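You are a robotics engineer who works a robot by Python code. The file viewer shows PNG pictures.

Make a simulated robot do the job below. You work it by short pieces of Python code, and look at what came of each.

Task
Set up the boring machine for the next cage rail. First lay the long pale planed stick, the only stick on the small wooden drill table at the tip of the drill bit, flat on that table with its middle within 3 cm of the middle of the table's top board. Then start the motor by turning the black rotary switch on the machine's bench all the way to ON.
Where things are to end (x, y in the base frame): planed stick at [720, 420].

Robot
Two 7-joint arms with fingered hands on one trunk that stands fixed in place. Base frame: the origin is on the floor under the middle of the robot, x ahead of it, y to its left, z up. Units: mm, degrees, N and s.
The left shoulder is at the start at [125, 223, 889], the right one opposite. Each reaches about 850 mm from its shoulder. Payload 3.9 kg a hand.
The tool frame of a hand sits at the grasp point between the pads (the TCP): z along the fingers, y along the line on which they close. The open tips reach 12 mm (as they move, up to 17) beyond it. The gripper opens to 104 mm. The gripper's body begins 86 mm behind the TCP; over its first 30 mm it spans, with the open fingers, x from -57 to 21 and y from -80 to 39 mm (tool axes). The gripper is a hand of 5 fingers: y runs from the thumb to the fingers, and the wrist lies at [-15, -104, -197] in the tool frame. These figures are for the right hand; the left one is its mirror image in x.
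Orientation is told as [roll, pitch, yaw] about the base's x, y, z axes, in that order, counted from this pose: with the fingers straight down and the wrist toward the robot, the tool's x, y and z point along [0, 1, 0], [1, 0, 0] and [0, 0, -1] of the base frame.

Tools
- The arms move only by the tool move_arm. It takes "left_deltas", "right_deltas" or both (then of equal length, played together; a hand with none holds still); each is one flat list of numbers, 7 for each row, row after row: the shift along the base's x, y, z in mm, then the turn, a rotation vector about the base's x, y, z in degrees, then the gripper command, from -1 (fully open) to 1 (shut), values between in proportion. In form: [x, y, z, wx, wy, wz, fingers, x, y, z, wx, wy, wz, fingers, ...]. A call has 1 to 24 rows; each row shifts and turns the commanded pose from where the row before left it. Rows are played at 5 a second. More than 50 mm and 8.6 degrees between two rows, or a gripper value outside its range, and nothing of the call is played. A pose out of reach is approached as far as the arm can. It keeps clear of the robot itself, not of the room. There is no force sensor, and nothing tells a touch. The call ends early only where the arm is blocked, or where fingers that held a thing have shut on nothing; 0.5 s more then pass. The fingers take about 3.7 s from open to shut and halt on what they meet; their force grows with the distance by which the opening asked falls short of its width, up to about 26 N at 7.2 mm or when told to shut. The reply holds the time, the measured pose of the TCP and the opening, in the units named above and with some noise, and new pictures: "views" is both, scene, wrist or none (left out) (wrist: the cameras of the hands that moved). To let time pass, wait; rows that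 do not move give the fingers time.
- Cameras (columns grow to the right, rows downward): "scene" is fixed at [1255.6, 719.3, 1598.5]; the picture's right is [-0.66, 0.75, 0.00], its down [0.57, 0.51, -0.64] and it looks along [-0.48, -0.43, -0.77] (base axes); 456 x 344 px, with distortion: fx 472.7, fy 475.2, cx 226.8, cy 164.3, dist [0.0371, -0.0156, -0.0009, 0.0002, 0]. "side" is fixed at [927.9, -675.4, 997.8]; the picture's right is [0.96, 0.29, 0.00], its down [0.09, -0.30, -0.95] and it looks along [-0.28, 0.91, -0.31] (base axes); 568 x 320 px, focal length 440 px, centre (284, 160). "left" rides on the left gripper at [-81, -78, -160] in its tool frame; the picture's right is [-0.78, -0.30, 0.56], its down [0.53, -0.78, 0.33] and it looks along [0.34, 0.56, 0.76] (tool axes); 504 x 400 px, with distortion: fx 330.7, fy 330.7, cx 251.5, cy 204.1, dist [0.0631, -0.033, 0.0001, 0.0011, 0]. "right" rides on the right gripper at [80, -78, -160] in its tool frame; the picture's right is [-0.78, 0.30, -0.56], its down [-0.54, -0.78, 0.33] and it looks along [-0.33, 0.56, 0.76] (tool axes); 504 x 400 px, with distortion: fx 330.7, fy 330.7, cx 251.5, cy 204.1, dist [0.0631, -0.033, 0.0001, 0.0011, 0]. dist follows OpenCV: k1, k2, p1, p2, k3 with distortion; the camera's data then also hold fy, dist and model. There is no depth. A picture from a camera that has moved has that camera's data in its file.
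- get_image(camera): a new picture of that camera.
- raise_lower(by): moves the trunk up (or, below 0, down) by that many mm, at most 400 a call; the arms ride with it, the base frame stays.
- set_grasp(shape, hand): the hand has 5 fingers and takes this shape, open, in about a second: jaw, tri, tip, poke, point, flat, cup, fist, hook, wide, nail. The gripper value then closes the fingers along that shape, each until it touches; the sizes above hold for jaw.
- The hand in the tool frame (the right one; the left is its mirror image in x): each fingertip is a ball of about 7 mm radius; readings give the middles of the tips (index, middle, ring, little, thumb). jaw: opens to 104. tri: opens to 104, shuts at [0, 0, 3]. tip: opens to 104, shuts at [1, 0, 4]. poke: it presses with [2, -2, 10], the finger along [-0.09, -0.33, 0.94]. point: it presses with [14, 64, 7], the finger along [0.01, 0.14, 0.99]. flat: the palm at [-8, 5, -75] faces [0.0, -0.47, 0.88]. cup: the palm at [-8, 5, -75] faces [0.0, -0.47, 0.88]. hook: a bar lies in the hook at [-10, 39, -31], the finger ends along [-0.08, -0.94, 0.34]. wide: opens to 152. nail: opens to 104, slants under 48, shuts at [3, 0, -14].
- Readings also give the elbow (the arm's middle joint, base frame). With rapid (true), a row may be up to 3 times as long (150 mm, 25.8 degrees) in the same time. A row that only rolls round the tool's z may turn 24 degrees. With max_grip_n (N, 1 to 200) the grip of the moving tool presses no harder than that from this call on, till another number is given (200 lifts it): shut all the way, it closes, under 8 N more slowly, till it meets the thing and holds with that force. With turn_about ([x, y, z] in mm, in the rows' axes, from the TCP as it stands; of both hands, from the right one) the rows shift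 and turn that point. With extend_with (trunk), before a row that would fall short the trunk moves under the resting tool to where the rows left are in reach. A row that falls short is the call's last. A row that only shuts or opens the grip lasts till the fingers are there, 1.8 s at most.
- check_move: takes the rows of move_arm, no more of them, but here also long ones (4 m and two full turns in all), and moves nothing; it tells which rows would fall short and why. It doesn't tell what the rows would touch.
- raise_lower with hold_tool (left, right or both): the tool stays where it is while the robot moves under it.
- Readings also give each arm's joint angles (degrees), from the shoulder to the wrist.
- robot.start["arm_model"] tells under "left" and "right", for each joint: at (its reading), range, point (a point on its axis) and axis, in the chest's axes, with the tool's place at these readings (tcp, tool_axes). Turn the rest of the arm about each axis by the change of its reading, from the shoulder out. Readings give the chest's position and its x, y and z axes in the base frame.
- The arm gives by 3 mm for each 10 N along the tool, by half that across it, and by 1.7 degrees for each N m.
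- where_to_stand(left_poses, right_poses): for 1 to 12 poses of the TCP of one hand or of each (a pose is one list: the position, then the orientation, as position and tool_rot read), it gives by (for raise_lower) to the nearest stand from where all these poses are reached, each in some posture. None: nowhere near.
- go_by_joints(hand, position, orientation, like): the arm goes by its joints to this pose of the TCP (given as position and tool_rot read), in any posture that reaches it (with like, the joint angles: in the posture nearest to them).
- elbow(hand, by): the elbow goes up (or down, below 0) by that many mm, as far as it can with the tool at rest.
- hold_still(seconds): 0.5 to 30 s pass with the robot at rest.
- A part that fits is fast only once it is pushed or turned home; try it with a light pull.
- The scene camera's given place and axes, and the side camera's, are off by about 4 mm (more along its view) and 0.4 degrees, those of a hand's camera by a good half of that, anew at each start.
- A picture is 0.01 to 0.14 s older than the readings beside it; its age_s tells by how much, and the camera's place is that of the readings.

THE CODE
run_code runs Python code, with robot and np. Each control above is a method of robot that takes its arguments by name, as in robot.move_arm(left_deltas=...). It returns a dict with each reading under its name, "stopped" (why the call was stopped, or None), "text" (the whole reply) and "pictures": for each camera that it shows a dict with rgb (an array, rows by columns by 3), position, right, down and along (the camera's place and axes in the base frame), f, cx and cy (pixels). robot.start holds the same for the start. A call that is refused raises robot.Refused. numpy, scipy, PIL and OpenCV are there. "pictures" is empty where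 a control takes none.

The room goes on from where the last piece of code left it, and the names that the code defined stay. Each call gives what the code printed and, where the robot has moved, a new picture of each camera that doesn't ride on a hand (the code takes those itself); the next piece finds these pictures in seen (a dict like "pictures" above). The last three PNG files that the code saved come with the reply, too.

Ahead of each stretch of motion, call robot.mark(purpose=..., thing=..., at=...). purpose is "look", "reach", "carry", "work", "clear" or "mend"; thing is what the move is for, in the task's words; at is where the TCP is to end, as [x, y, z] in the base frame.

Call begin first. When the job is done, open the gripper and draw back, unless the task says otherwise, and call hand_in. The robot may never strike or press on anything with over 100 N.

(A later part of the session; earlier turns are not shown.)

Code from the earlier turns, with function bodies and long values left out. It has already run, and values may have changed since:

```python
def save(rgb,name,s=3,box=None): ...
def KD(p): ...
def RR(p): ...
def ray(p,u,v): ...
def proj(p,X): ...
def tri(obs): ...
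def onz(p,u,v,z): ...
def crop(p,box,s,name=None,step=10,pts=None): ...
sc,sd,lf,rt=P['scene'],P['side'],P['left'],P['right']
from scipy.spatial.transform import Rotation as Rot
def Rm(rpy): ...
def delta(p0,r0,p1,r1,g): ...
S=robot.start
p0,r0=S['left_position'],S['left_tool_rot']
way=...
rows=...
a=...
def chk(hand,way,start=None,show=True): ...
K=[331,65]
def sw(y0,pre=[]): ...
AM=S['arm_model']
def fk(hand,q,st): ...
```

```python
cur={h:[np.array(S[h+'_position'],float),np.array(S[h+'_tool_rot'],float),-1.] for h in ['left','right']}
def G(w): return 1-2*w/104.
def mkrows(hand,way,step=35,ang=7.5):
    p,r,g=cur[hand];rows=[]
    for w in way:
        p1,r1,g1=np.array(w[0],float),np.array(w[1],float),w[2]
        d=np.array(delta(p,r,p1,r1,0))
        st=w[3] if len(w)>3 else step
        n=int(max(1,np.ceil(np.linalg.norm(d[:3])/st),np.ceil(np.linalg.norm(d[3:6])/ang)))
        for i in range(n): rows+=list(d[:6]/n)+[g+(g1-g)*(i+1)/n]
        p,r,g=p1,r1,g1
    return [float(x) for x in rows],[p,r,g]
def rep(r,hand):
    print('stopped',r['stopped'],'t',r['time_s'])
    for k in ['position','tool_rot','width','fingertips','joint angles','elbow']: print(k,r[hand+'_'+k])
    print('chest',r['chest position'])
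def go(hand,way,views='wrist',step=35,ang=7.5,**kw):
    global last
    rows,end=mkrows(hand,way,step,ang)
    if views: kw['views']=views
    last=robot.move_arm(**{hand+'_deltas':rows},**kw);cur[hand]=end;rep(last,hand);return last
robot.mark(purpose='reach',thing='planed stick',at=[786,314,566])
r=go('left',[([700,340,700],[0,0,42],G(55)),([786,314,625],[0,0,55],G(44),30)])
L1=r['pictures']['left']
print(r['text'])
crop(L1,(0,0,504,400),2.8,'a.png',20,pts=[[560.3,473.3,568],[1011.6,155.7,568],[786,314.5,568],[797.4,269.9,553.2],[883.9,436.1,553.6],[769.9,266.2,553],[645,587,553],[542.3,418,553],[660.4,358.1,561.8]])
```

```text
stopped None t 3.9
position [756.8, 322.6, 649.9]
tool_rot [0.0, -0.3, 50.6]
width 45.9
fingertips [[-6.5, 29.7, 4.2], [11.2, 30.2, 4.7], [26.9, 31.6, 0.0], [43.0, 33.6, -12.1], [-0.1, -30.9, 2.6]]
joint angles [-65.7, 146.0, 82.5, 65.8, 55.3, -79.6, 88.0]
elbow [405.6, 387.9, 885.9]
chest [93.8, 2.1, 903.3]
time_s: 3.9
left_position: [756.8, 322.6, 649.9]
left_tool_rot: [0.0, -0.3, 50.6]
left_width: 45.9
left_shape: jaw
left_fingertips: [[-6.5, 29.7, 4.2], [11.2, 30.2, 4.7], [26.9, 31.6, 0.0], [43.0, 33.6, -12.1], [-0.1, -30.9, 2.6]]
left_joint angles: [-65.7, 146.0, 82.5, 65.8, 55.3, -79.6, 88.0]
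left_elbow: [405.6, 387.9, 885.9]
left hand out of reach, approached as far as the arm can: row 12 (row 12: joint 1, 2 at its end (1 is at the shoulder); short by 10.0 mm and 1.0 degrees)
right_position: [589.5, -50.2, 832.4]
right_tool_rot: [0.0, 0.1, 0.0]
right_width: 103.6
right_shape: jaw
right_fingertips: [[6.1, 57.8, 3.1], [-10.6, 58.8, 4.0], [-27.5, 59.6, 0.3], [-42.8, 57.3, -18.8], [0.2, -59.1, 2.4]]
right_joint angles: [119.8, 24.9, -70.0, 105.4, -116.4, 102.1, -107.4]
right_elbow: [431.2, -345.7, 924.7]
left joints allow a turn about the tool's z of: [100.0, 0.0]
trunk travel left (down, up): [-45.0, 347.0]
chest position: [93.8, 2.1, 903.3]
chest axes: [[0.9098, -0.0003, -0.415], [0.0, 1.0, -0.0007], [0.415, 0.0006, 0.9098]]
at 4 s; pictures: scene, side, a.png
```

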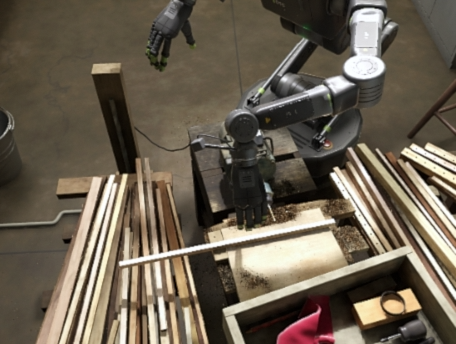

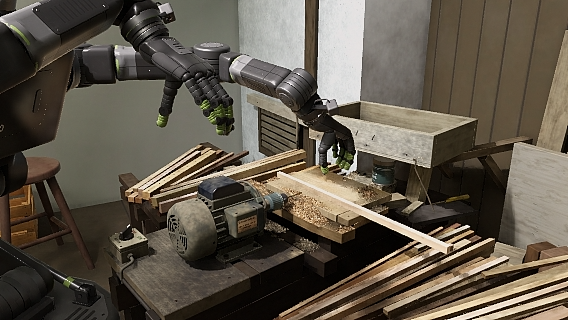

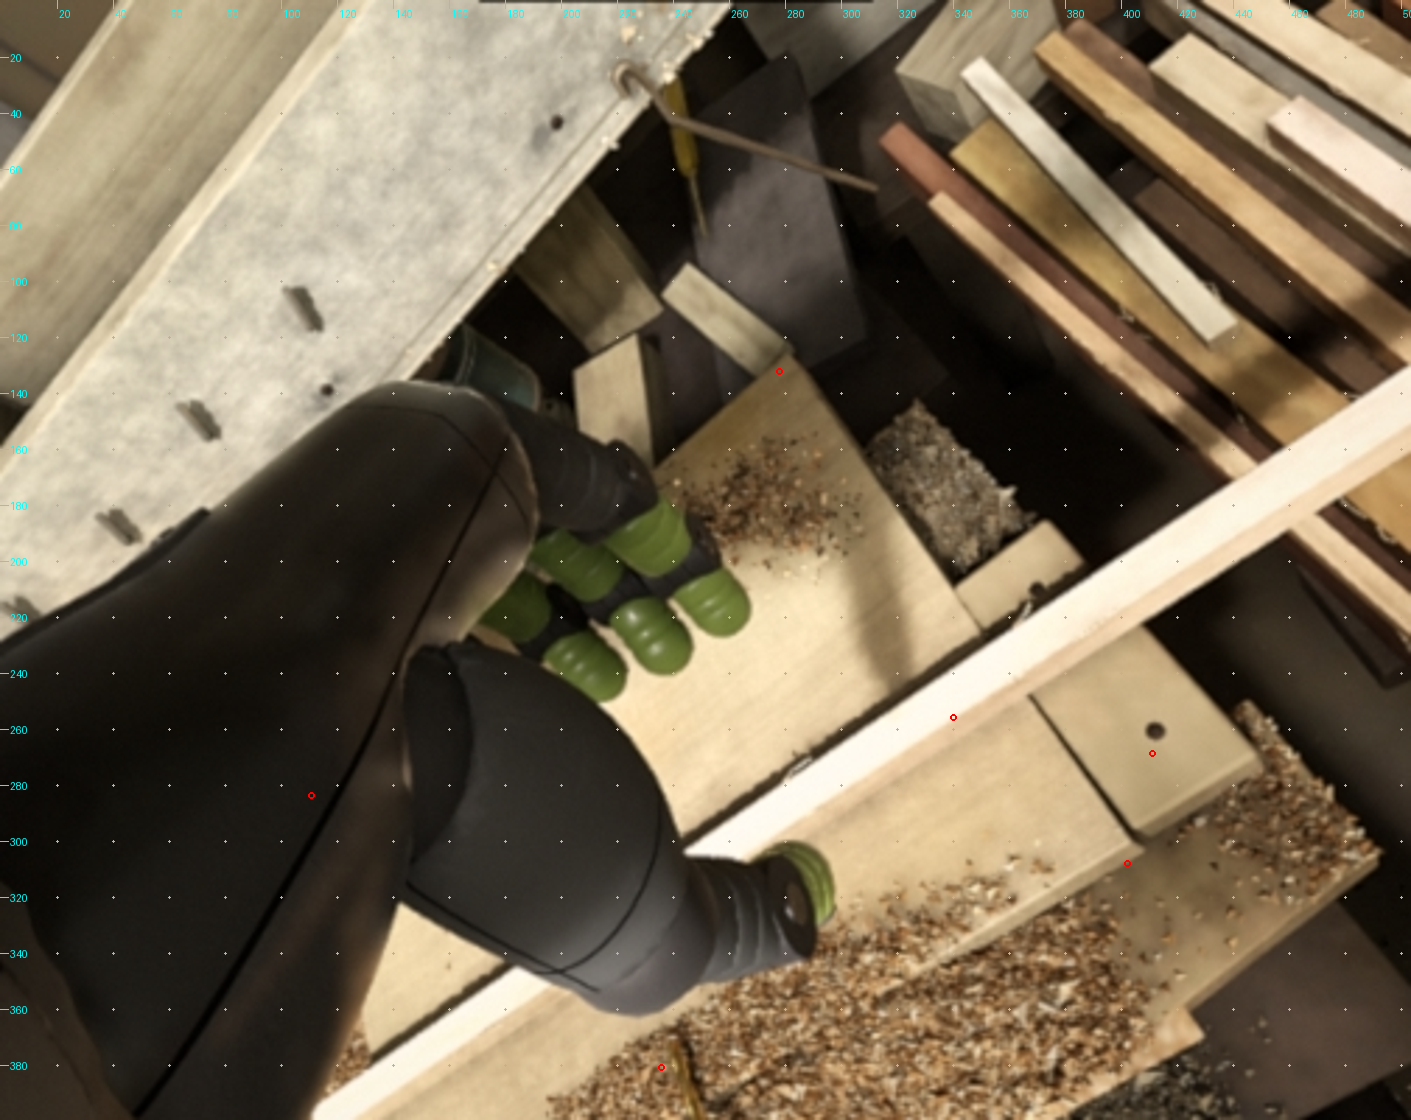

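```python
st=(last['left_position'],last['left_tool_rot'])
U=np.array([0.818,-0.575,0]);N=np.array([0.575,0.818,0])
for off in [0,10,20,30,40,60]:
    g=np.array([790,314,567.])-off*U;t=np.array([717,423,567.])-off*U;up=np.array([0,0,1.])
    print(off,end=' ');chk('left',[(g+40*up,[0,0,55]),(g,[0,0,55]),(g+15*up,[0,0,55]),(t+15*up,[0,0,55]),(t,[0,0,55]),(t+80*up,[0,0,55])],st)
crop(L1,(260,110,504,330),6,'a.png',10)
crop(L1,(90,290,290,400),6,'b.png',10)
```

```text
0 left hand would fall short: row 1, 2, 3, 4 (row 1: joint 1, 2 at its end (1 is at the shoulder); short by 53.0 mm and 4.0 degrees; another posture of the arm reaches the last pose; with extend_with the robot looks for a place from which the rows are in reach)
10 left hand would fall short: row 1, 2, 3, 4 (row 1: joint 1, 2 at its end (1 is at the shoulder); short by 46.0 mm and 4.0 degrees; another posture of the arm reaches the last pose; with extend_with the robot looks for a place from which the rows are in reach)
20 left hand would fall short: row 1, 2, 3 (row 1: joint 1, 2 at its end (1 is at the shoulder); short by 42.0 mm and 4.0 degrees; another posture of the arm reaches the last pose; with extend_with the robot looks for a place from which the rows are in reach)
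30 left hand would fall short: row 1, 2, 3 (row 1: joint 1, 2 at its end (1 is at the shoulder); short by 37.0 mm and 4.0 degrees; another posture of the arm reaches the last pose; with extend_with the robot looks for a place from which the rows are in reach)
40 left hand would fall short: row 1, 2, 3 (row 1: joint 1, 2 at its end (1 is at the shoulder); short by 22.0 mm and 2.0 degrees; another posture of the arm reaches the last pose; with extend_with the robot looks for a place from which the rows are in reach)
60 left hand would fall short: row 2 (row 2: joint 1, 2 at its end (1 is at the shoulder); short by 6.0 mm and 0.0 degrees; another posture of the arm reaches the last pose; with extend_with the robot looks for a place from which the rows are in reach)
at 4 s; pictures: scene, side, a.png, b.png
```

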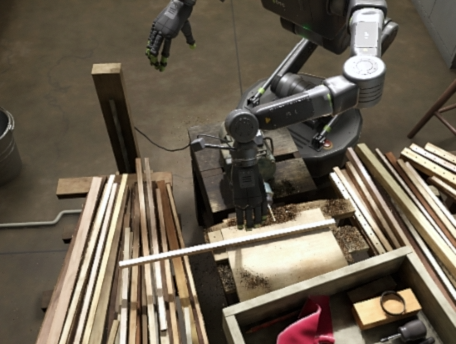

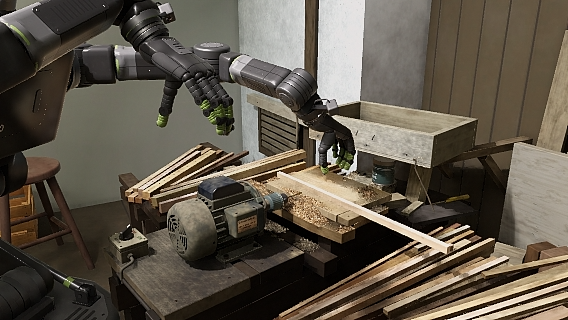

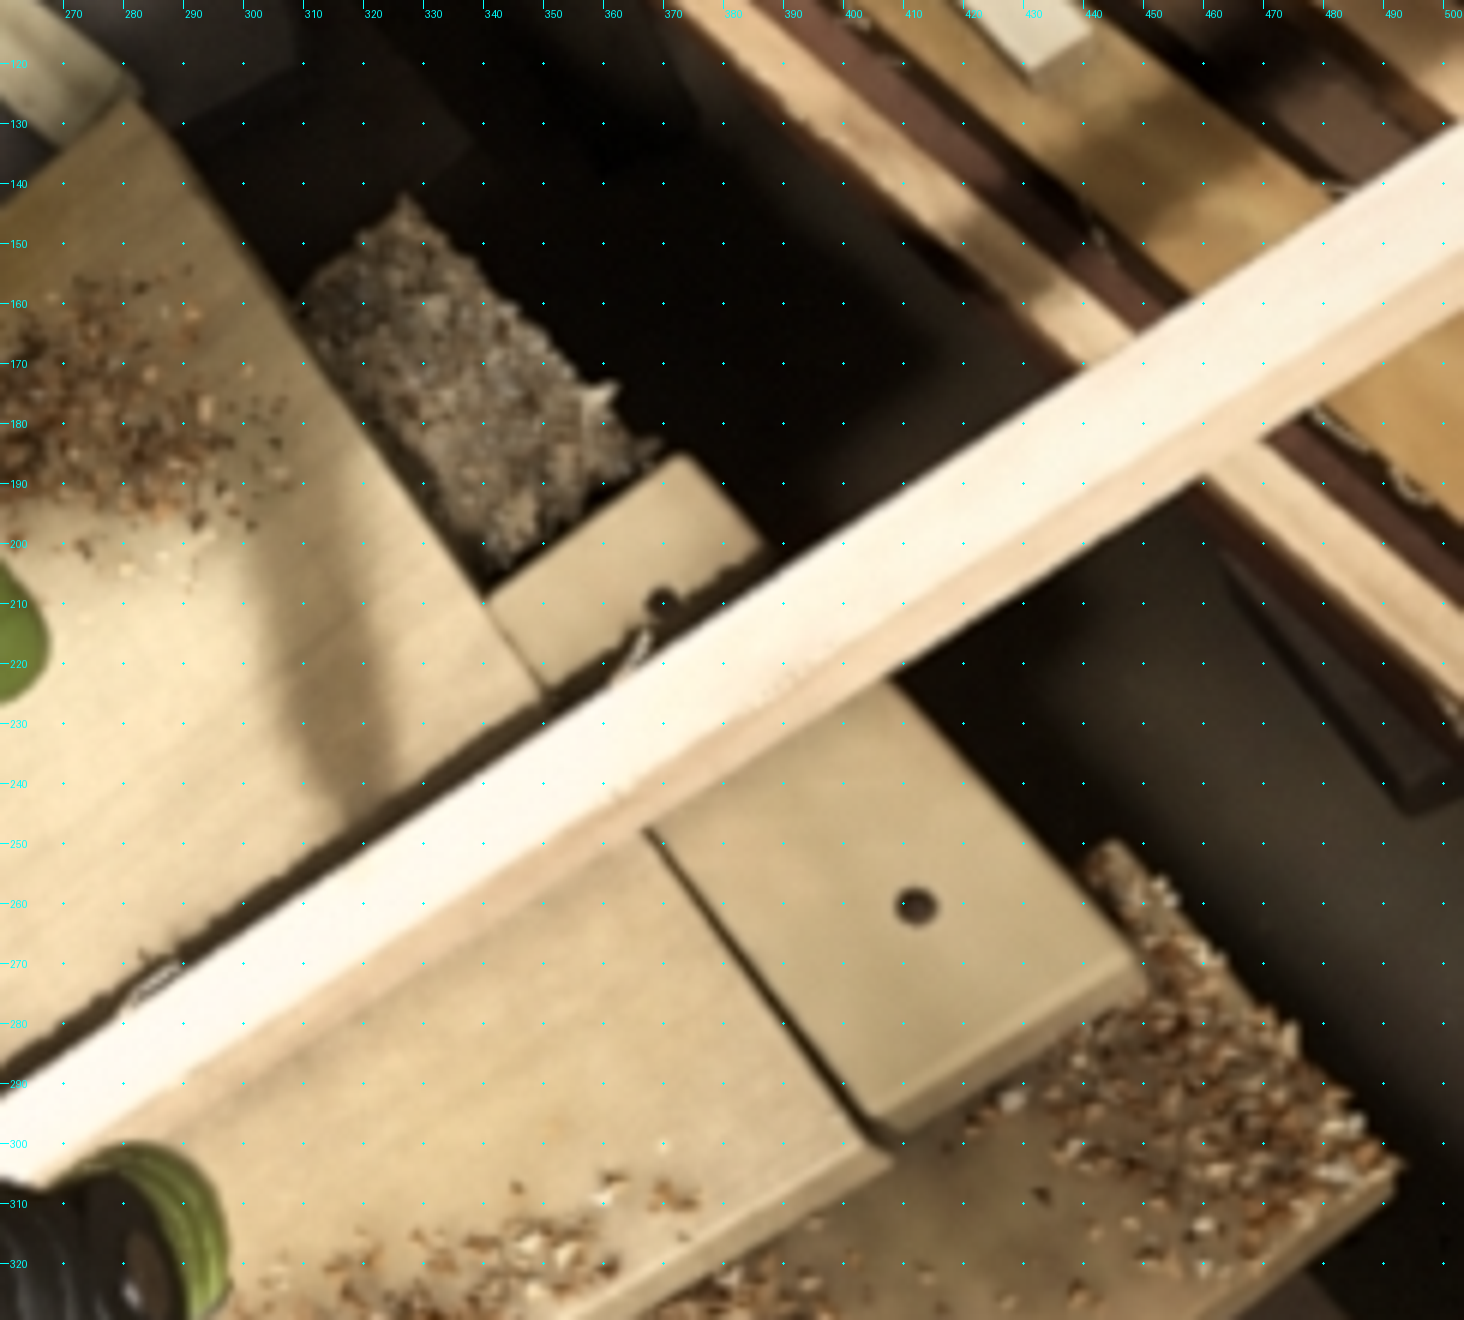

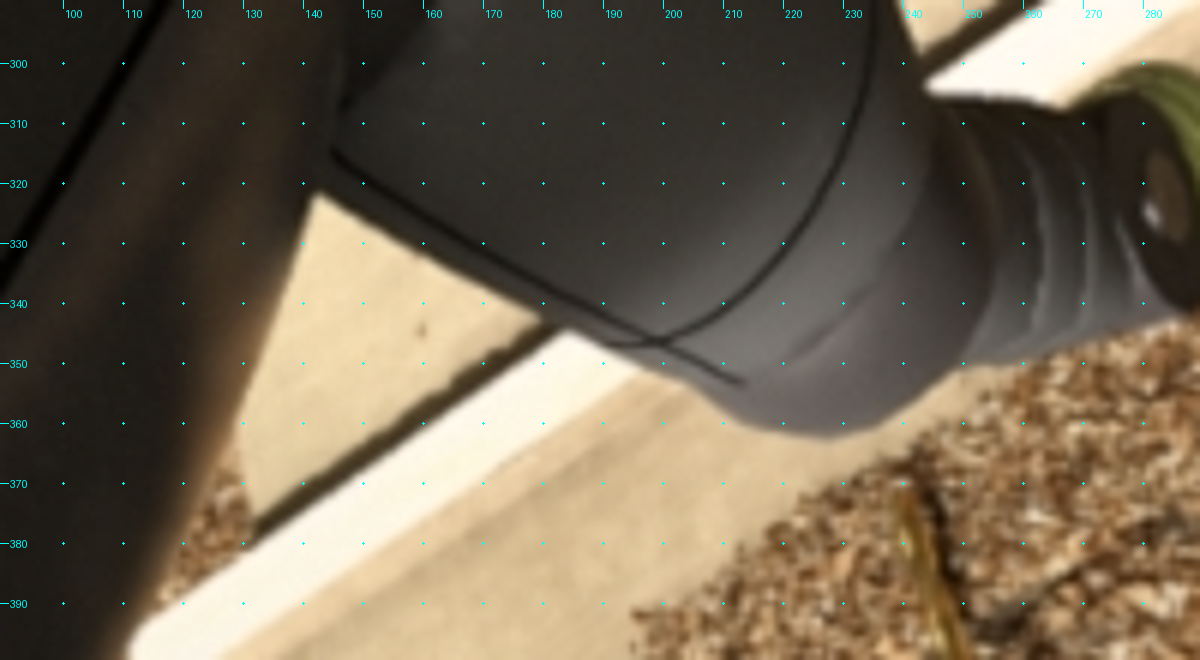

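```python
from scipy.optimize import least_squares
def adj(p,c):
    q=dict(p);R=RR(p);q['position']=np.array(p['position'])+R.T@c[:3]
    R2=Rot.from_rotvec(np.radians(c[3:])).as_matrix()@R
    q['right'],q['down'],q['along']=R2;return q
IM={'sc':(sc,0),'sd':(sd,1),'lf':(lf,2),'L1':(L1,2),'rt':(rt,3)}
OB={'sL':[('sc',333.7,220),('sd',278,171.3),('lf',290,227)],
'sR':[('sc',118.7,263.2),('sd',449.3,246),('rt',138,13)],
'nl':[('sc',319.3,207.7),('sd',265.7,183.7),('lf',333,220)],
'nr':[('sc',220.3,228.8),('sd',336,215.2),('lf',354,54.5),('L1',402.3,298)],
'fl':[('sd',316,166.5),('lf',219,222.3)],
'fr':[('sd',391.3,194.5),('lf',248.8,84),('L1',281,125.5)],
'screw':[('sc',214,236.5),('sd',348,215.7),('lf',344.3,47.3),('L1',412,260.5)],
'screw2':[('lf',316,56.5),('L1',370,210)],
'blk':[('sc',207.5,232.3),('sd',348.5,220.3),('L1',447,268.5)],
'blk2':[('sc',214.7,260.3),('L1',373,185)],
'bit':[('sc',274.3,220.3),('sd',301.3,192),('lf',331,134),('L1',240.5,370)],
'c1':[('sc',251.3,108.3),('sd',119,248.7)],'c2':[('sc',257,121.3),('sd',147.3,238.8)],'c3':[('sc',279,117.3),('sd',134,227)],'c4':[('sc',272.5,104.3),('sd',107.5,237)]}
def BA(flat=(('nl','nr','fl','fr'),('sL','sR'),('c1','c2','c3','c4'))):
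    names=list(OB);X0=[tri([(IM[i][0],u,v) for i,u,v in OB[n]])[0] for n in names]
    sig=np.array([[3,3,5,.3,.3,.3]]*2+[[1.7,1.7,2.5,.17,.17,.17]]*2)
    def f(x):
        C=x[:24].reshape(4,6);X=x[24:].reshape(-1,3);res=list((C/sig).ravel())
        cams={k:adj(p,C[i]) for k,(p,i) in IM.items()}
        for n,Xi in zip(names,X):
            for i,u,v in OB[n]: res+=list((proj(cams[i],Xi)[0]-[u,v])/0.6)
        for g in flat:
            z=np.array([X[names.index(n),2] for n in g]);res+=list((z-z.mean())/0.4)
        return np.array(res)
    s=least_squares(f,np.r_[np.zeros(24),np.ravel(X0)],loss='soft_l1')
    cov=np.linalg.inv(s.jac.T@s.jac);sd_=np.sqrt(np.diag(cov))[24:].reshape(-1,3)
    C=s.x[:24].reshape(4,6);X=dict(zip(names,s.x[24:].reshape(-1,3)))
    print(C.round(2),s.cost)
    for n,e in zip(names,sd_):print(n,X[n].round(1),e.round(1))
    return C,X
C,X=BA()
l1=adj(L1,C[2]);zt=np.mean([X[n][2] for n in ['nl','nr','fl','fr']]);zs=X['sL'][2]
print('table',zt,'stick top',zs,'board mid',np.mean([X[n] for n in ['nl','nr','fl','fr']],0),'stick mid',(X['sL']+X['sR'])/2)
for nm,pts,z in [('far top',[(503,130),(387,202),(260,292.5),(131,381)],zs),('near top',[(503,151),(400,217),(300,281),(195,352)],zs),('near bottom',[(503,161),(408,222.5),(366.5,247.5)],zt)]:
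    for u,v in pts:
        q=onz(l1,u,v,z);print(nm,q,round(q@U,1),round(q@N,1))
```

```text
[[-0.1   1.46 -3.15  0.17  0.06  0.42]
 [-0.05  0.98  2.17  0.12 -0.43 -0.03]
 [-0.42  0.96  0.35  0.25 -0.01 -0.06]
 [ 1.11 -0.38  0.21 -0.03 -0.11 -0.07]] 11.057246274739905
sL [563.3 476.8 563.9] [1.4 1.4 2.3]
sR [1018.4  159.3  563.9] [1.8 2.1 2.3]
nl [545.6 421.  547.6] [1.4 1.4 2.5]
nr [774.2 269.1 547.8] [1.2 1.4 2.5]
fl [653.  597.7 547.7] [1.8 1.9 2.5]
fr [891.6 440.6 547.6] [1.3 1.6 2.5]
screw [801.6 272.2 548.2] [1.2 1.4 2.6]
screw2 [829.  314.4 547.8] [1.2 1.5 2.9]
blk [804.7 250.9 547.1] [1.2 1.4 2.7]
blk2 [850.1 320.3 547.9] [1.2 1.5 2.9]
bit [664.9 361.1 556. ] [1.2 1.3 2.3]
c1 [352.6  21.5 523.3] [2.7 2.9 3. ]
c2 [386.6  75.1 523.4] [2.5 2.9 3. ]
c3 [324.3 115.9 523.4] [2.7 2.9 3. ]
c4 [292.5  61.3 523.2] [3.  3.2 3. ]
table 547.6632858479759 stick top 563.8664671352319 board mid [716.10992432 432.10674782 547.66328585] stick mid [790.84552129 318.03702412 563.89168425]
far top [901.4 248.  563.9] 594.7 721.2
far top [834.7 298.7 563.9] 511.0 724.3
far top [729.1 368.7 563.9] 384.4 720.8
far top [591.1 465.9 563.9] 215.6 721.0
near top [886.7 243.7 563.9] 585.2 709.2
near top [826.3 286.1 563.9] 511.4 709.2
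near top [753.1 338.4 563.9] 421.5 709.8
near top [654.3 406.9 563.9] 301.2 709.1
near bottom [887.2 243.8 547.7] 585.5 709.6
near bottom [827.7 284.4 547.7] 513.5 708.6
near bottom [799.1 305.6 547.7] 477.9 709.5
at 4 s; pictures: none, as the robot has not moved
```

```python
cur['left']=[np.array(last['left_position']),np.array(last['left_tool_rot']),G(45)]
M0=np.array([790.9,318.1,561.]);T0=np.array([717,426,561.]);up=np.array([0,0,1.])
for off in [45,55,60,65,70,80]:
    g=M0-off*U;t=T0-off*U
    rows,_=mkrows('left',[(g+30*up,[0,0,55],G(45),20),(g,[0,0,55],G(45),10),(g+12*up,[0,0,55],1,6),(t+12*up,[0,0,55],1,20),(t,[0,0,55],1,6)])
    print(off,len(rows)//7,robot.check_move(left_deltas=rows)['text'].split('\n')[0])
```

```text
45 18 left hand would fall short: row 3, 6, 7 (row 3: joint 1, 2 at its end (1 is at the shoulder); short by 9.0 mm and 1.0 degrees; another posture of the arm reaches the last pose; with extend_with the robot looks for a place from which the rows are in reach)
55 18 left hand would fall short: row 7 (row 7: joint 1, 2 at its end (1 is at the shoulder); short by 11.0 mm and 0.0 degrees; another posture of the arm reaches the last pose; with extend_with the robot looks for a place from which the rows are in reach)
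60 18 every row is in reach
65 18 every row is in reach
70 18 every row is in reach
80 18 every row is in reach
at 4 s; pictures: scene, side
```

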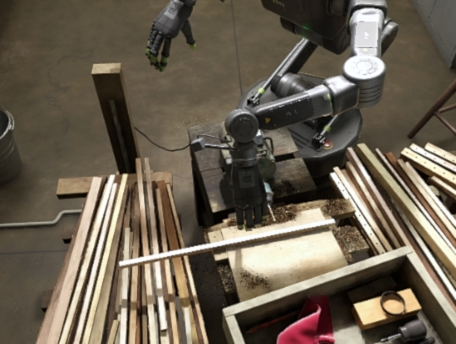

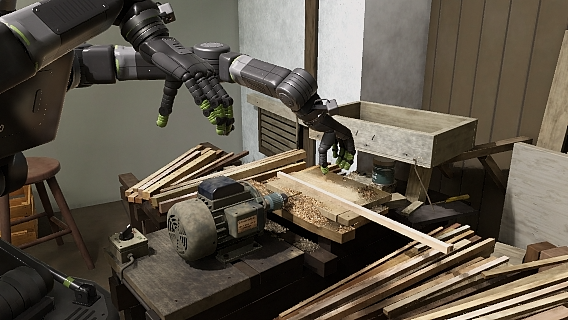

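```python
off=70;g=M0-off*U;t=T0-off*U
robot.mark(purpose='reach',thing='planed stick',at=[float(x) for x in g])
r=go('left',[(g+30*up,[0,0,55],G(45),20),(g,[0,0,55],G(40),10)])
L2=r['pictures']['left']
l2=adj(L2,C[2])
crop(l2,(180,120,504,400),4.2,'a.png',20,pts=[np.array([*(M0-k*U+s*N)[:2],z]) for k in [0,30,60] for s,z in [(6,zs),(-6,zs),(-6,zt)]]+[X['screw'],X['screw2'],X['fr'],X['nr']])
p=robot.get_image(camera='side')['pictures']['side'];crop(p,(270,140,400,230),10,'b.png')
```

```text
stopped None t 5.8
position [733.9, 357.1, 561.9]
tool_rot [0.1, 0.2, 55.0]
width 40.0
fingertips [[-5.6, 26.4, 4.2], [10.8, 27.1, 4.4], [27.7, 27.2, -0.3], [43.7, 30.0, -11.3], [0.4, -28.2, 2.7]]
joint angles [-66.2, 144.9, 64.8, 65.8, 60.7, -67.8, 99.8]
elbow [405.1, 397.3, 878.5]
chest [92.0, 0.6, 904.3]
at 6 s; pictures: scene, side, a.png, b.png
```

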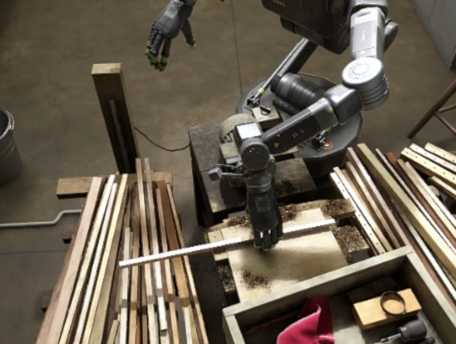

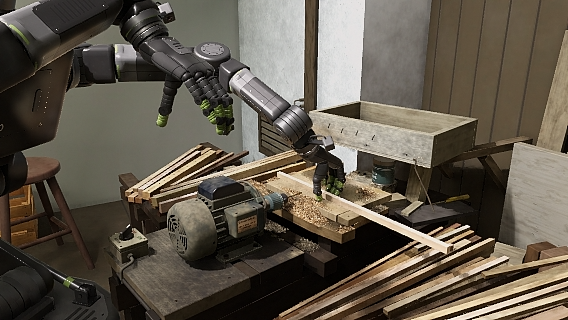

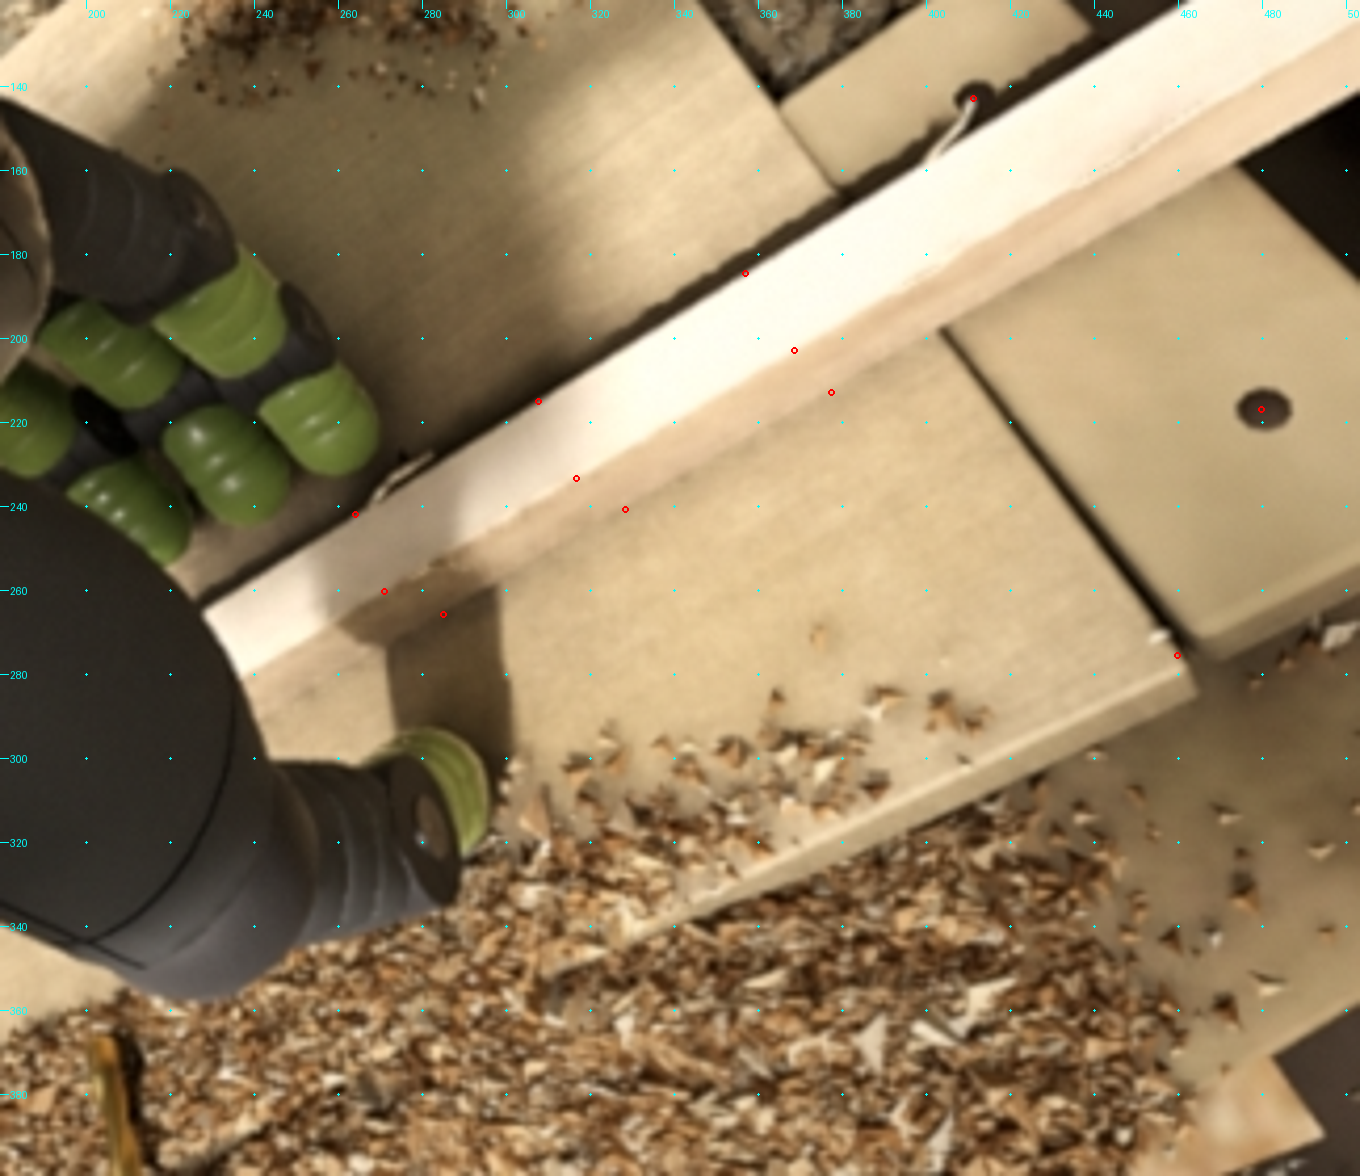

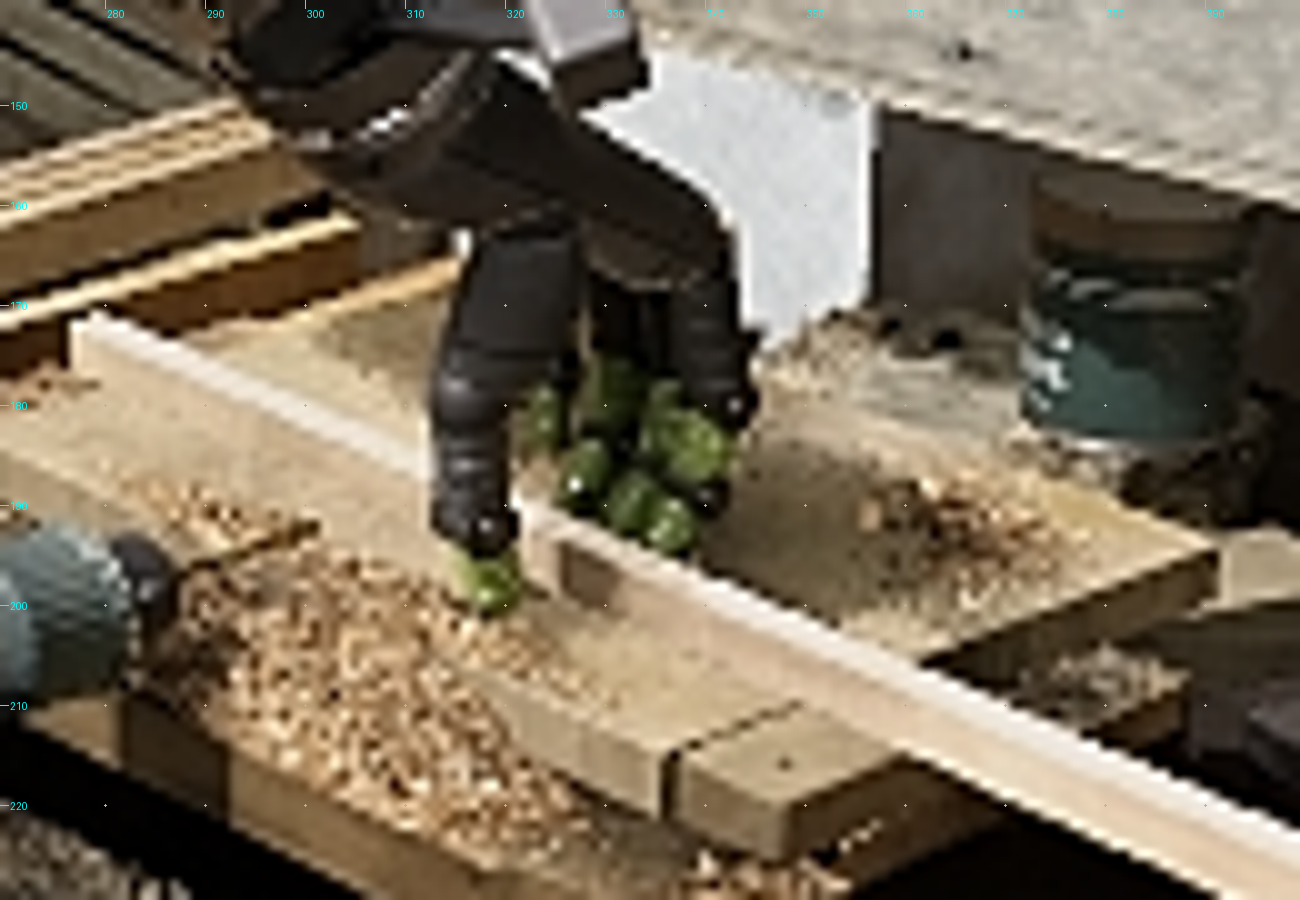

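```python
last=r=robot.move_arm(left_deltas=[0,0,-1.3,0,0,0,G(32), 0,0,0,0,0,0,1],max_grip_n=20,views='wrist');rep(r,'left')
cur['left']=[g-1.3*up,np.array([0,0,55.]),1.]
L3=r['pictures']['left']
crop(adj(L3,C[2]),(180,120,504,400),4.2,'a.png',20,pts=[np.array([*(M0-k*U+s*N)[:2],z]) for k in [0,30,60] for s,z in [(6,zs),(-6,zs),(-6,zt)]]+[X['screw'],X['screw2'],X['fr'],X['nr']])
g=g-1.3*up;t=t-1.3*up
way=[(g+14*up-3*U,[0,0,55],1,7),(t+14*up+3*U,[0,0,55],1,18),(t,[0,0,55],1,5)]
print(robot.check_move(left_deltas=mkrows('left',way)[0])['text'])
```

```text
stopped None t 6.7
position [734.3, 355.9, 560.2]
tool_rot [0.1, 0.1, 55.0]
width 24.3
fingertips [[-5.2, 15.7, 2.2], [10.2, 17.8, 2.3], [26.8, 18.5, 0.2], [42.0, 20.4, -12.1], [-0.6, -5.5, -0.9]]
joint angles [-66.4, 145.1, 64.7, 65.5, 60.6, -67.6, 99.8]
elbow [405.7, 396.2, 879.2]
chest [92.1, 0.5, 904.2]
every row is in reach
left fingertips at the last pose, as now bent (base frame): [[672.0, 476.0, 558.0], [660.0, 487.0, 558.0], [648.0, 497.0, 560.0], [636.0, 506.0, 572.0], [657.0, 461.0, 561.0]]
at 7 s; pictures: scene, side, a.png
```

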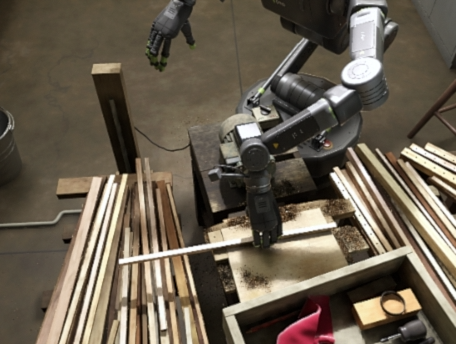

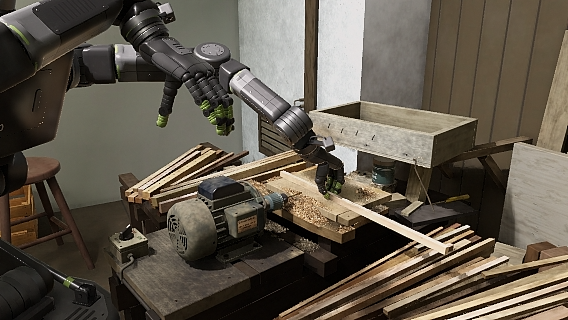

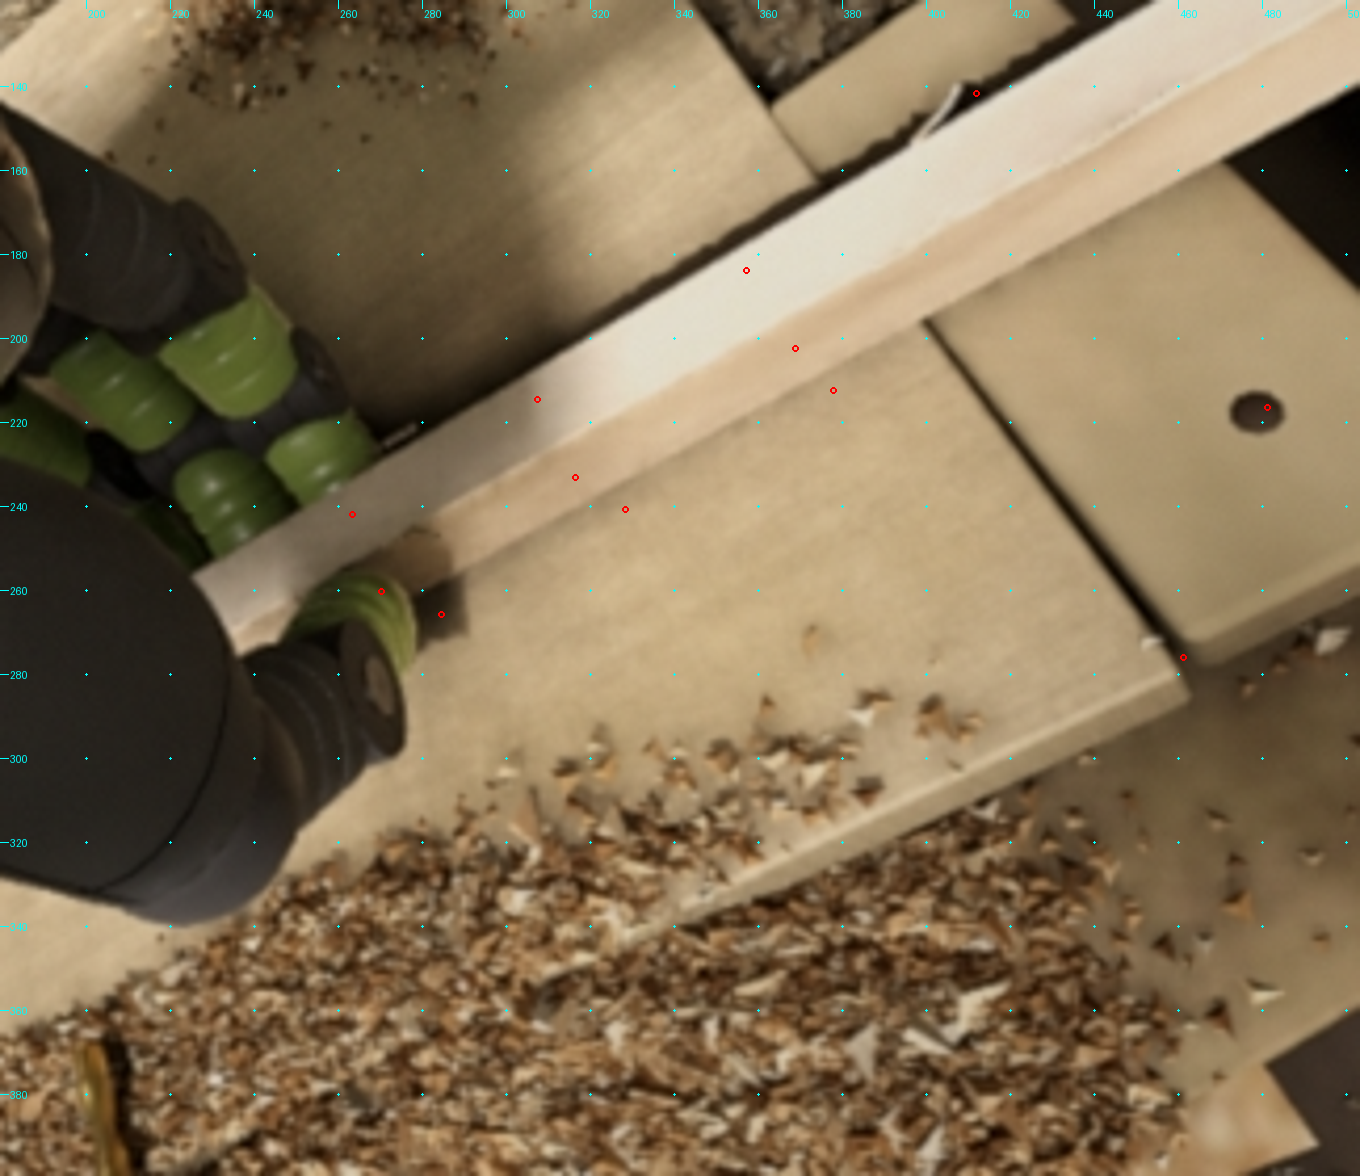

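```python
E=T0-278*U
pts=[[E[0],E[1],z] for z in [548,500,450]]
scA,sdA,lfA=adj(sc,C[0]),adj(sd,C[1]),adj(lf,C[2])
crop(scA,(310,135,456,280),7,'a.png',10,pts)
crop(sdA,(115,135,350,225),6.5,'b.png',10,pts)
crop(lfA,(110,260,504,400),4,'c.png',10,pts)
print(tri([(scA,332,173),(lfA,480,340)]))
```

```text
(array([358.4, 353.4, 466.1]), [0.5, 0.5])
at 7 s; pictures: a.png, b.png, c.png
```

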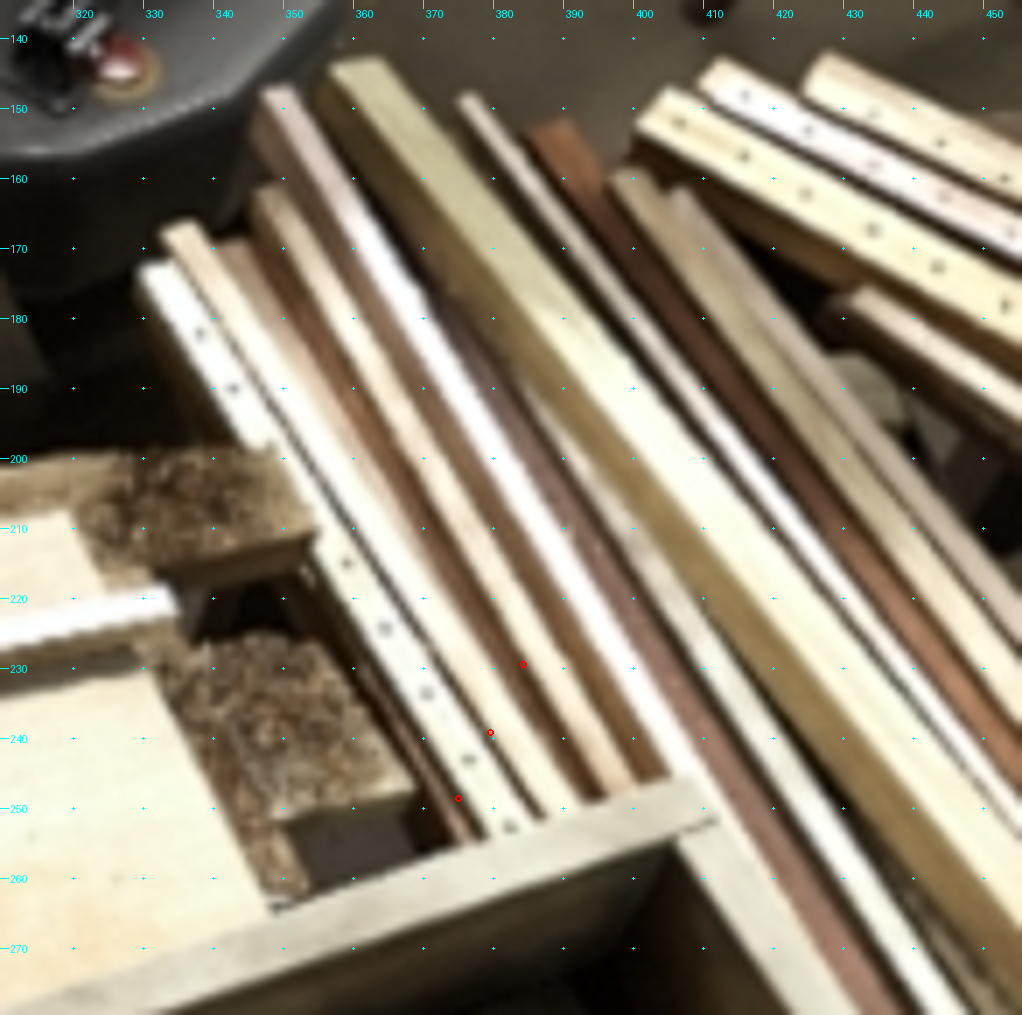

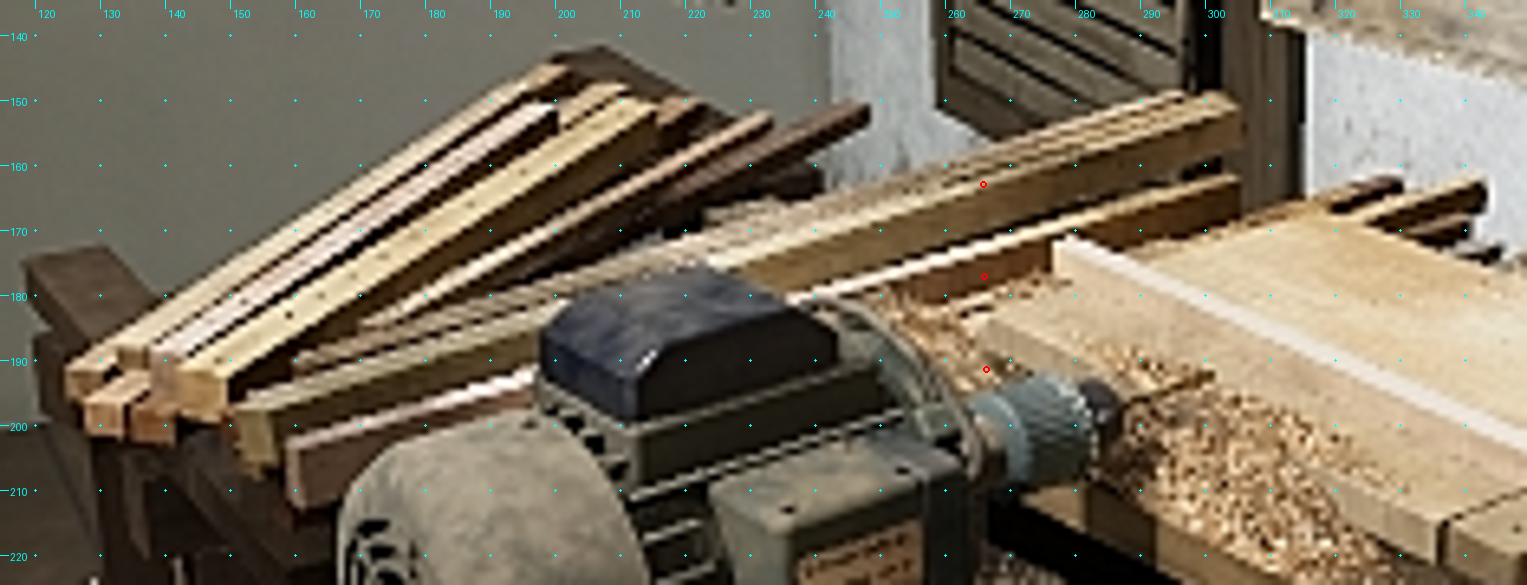

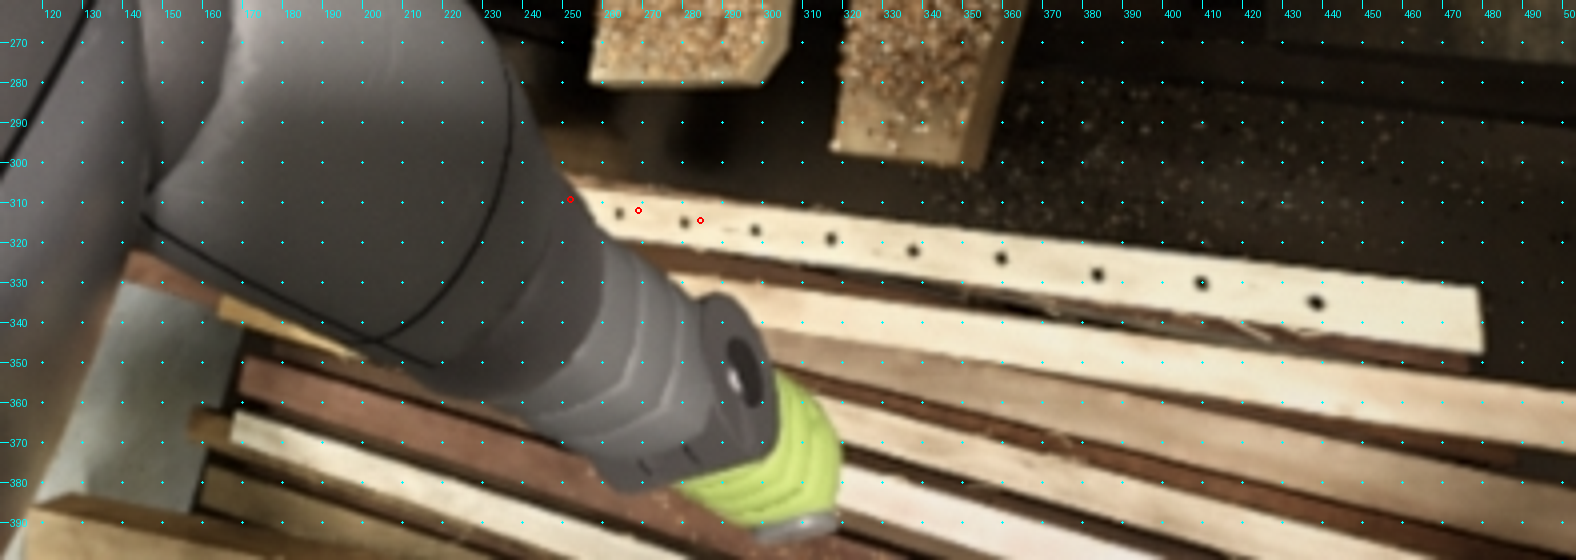

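```python
t=t-3*N
robot.mark(purpose='carry',thing='planed stick',at=[float(x) for x in t])
r=go('left',[(g+12*up-4*U,[0,0,55],1,7),(t+12*up+5*U,[0,0,55],1,17),(t+7*up,[0,0,55],1,8)],views='both')
crop(adj(r['pictures']['scene'],C[0]),(130,160,410,320),5,'a.png',10,[[717,426,564],[*(T0-277*U)[:2],571],[*(T0+277*U)[:2],571]])
crop(adj(r['pictures']['side'],C[1]),(230,120,450,250),6,'b.png',10,[[717,426,564],[*(T0-277*U)[:2],571],[*(T0+277*U)[:2],571]])
crop(r['pictures']['left'],(0,0,504,400),2.5,'c.png',50)
```

```text
stopped None t 9.3
position [659.4, 461.5, 566.2]
tool_rot [0.1, 0.2, 55.0]
width 16.3
fingertips [[-7.2, 14.5, 3.1], [10.2, 16.0, 3.1], [26.1, 16.1, -0.3], [42.8, 12.9, -12.5], [-2.2, -6.3, 0.5]]
joint angles [-53.5, 128.1, 47.0, 82.3, 60.4, -58.8, 102.1]
elbow [338.1, 470.4, 921.1]
chest [93.4, 0.8, 903.8]
Traceback (most recent call last):
  File "code14", line 6, in <module>
    crop(adj(r['pictures']['side'],C[1]),(230,120,450,250),6,'b.png',10,[[717,426,564],[*(T0-277*U)[:2],571],[*(T0+277*U)[:2],571]])
             ~~~~~~~~~~~~~^^^^^^^^
KeyError: 'side'
at 9 s; pictures: scene, side, a.png
```

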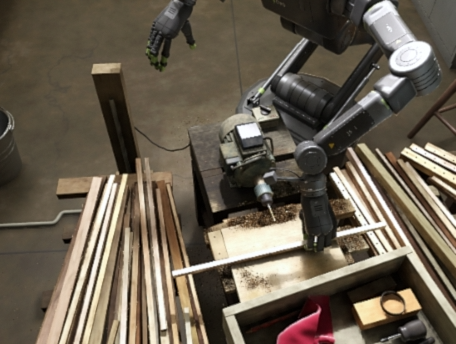

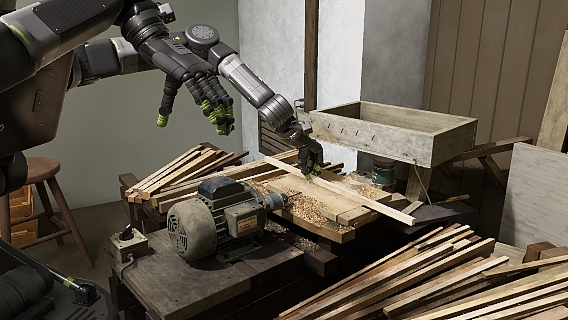

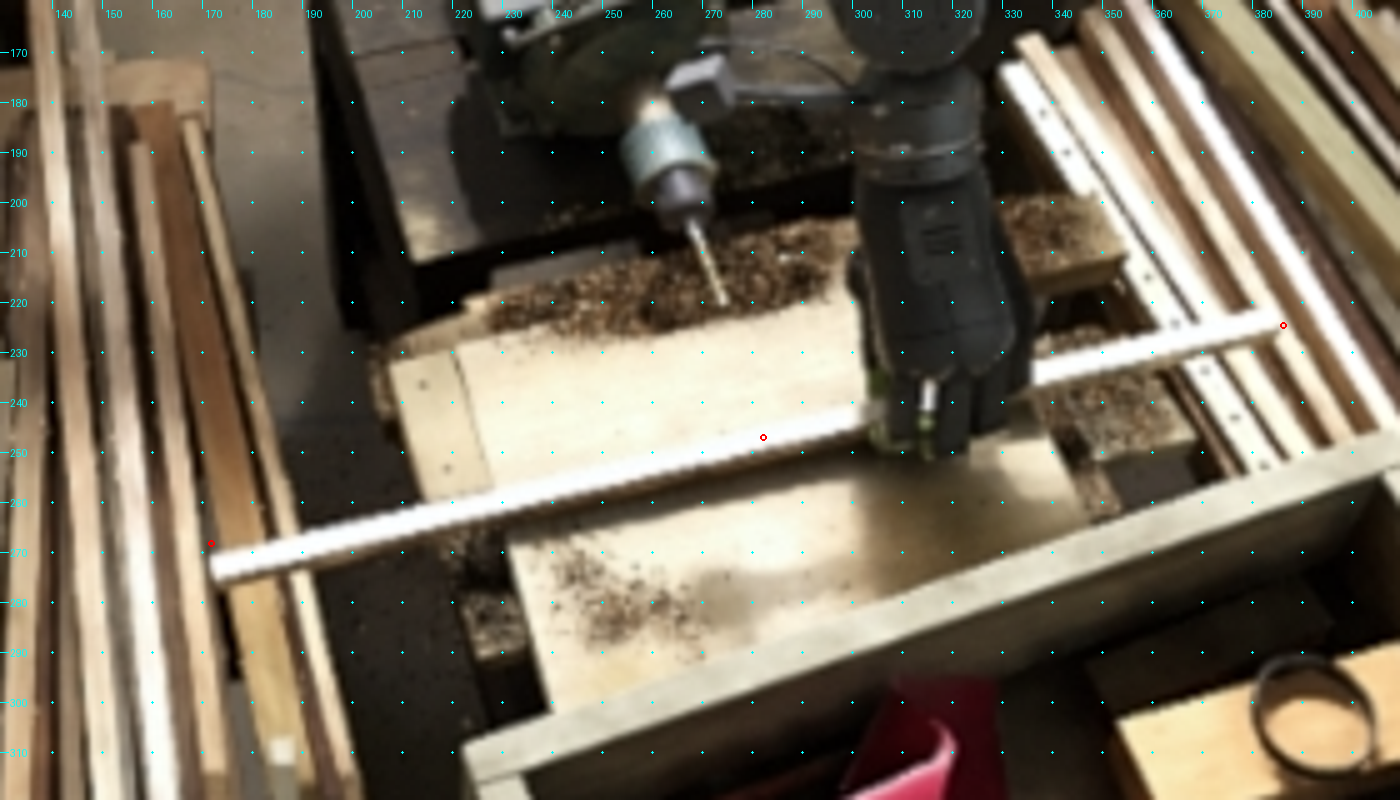

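```python
crop(adj(seen['side'],C[1]),(230,120,450,250),6,'b.png',10,[[717,426,564],[*(T0-277*U)[:2],571],[*(T0+277*U)[:2],571]])
crop(r['pictures']['left'],(0,0,504,400),2.8,'c.png',20)
```

```text
at 9 s; pictures: b.png, c.png
```

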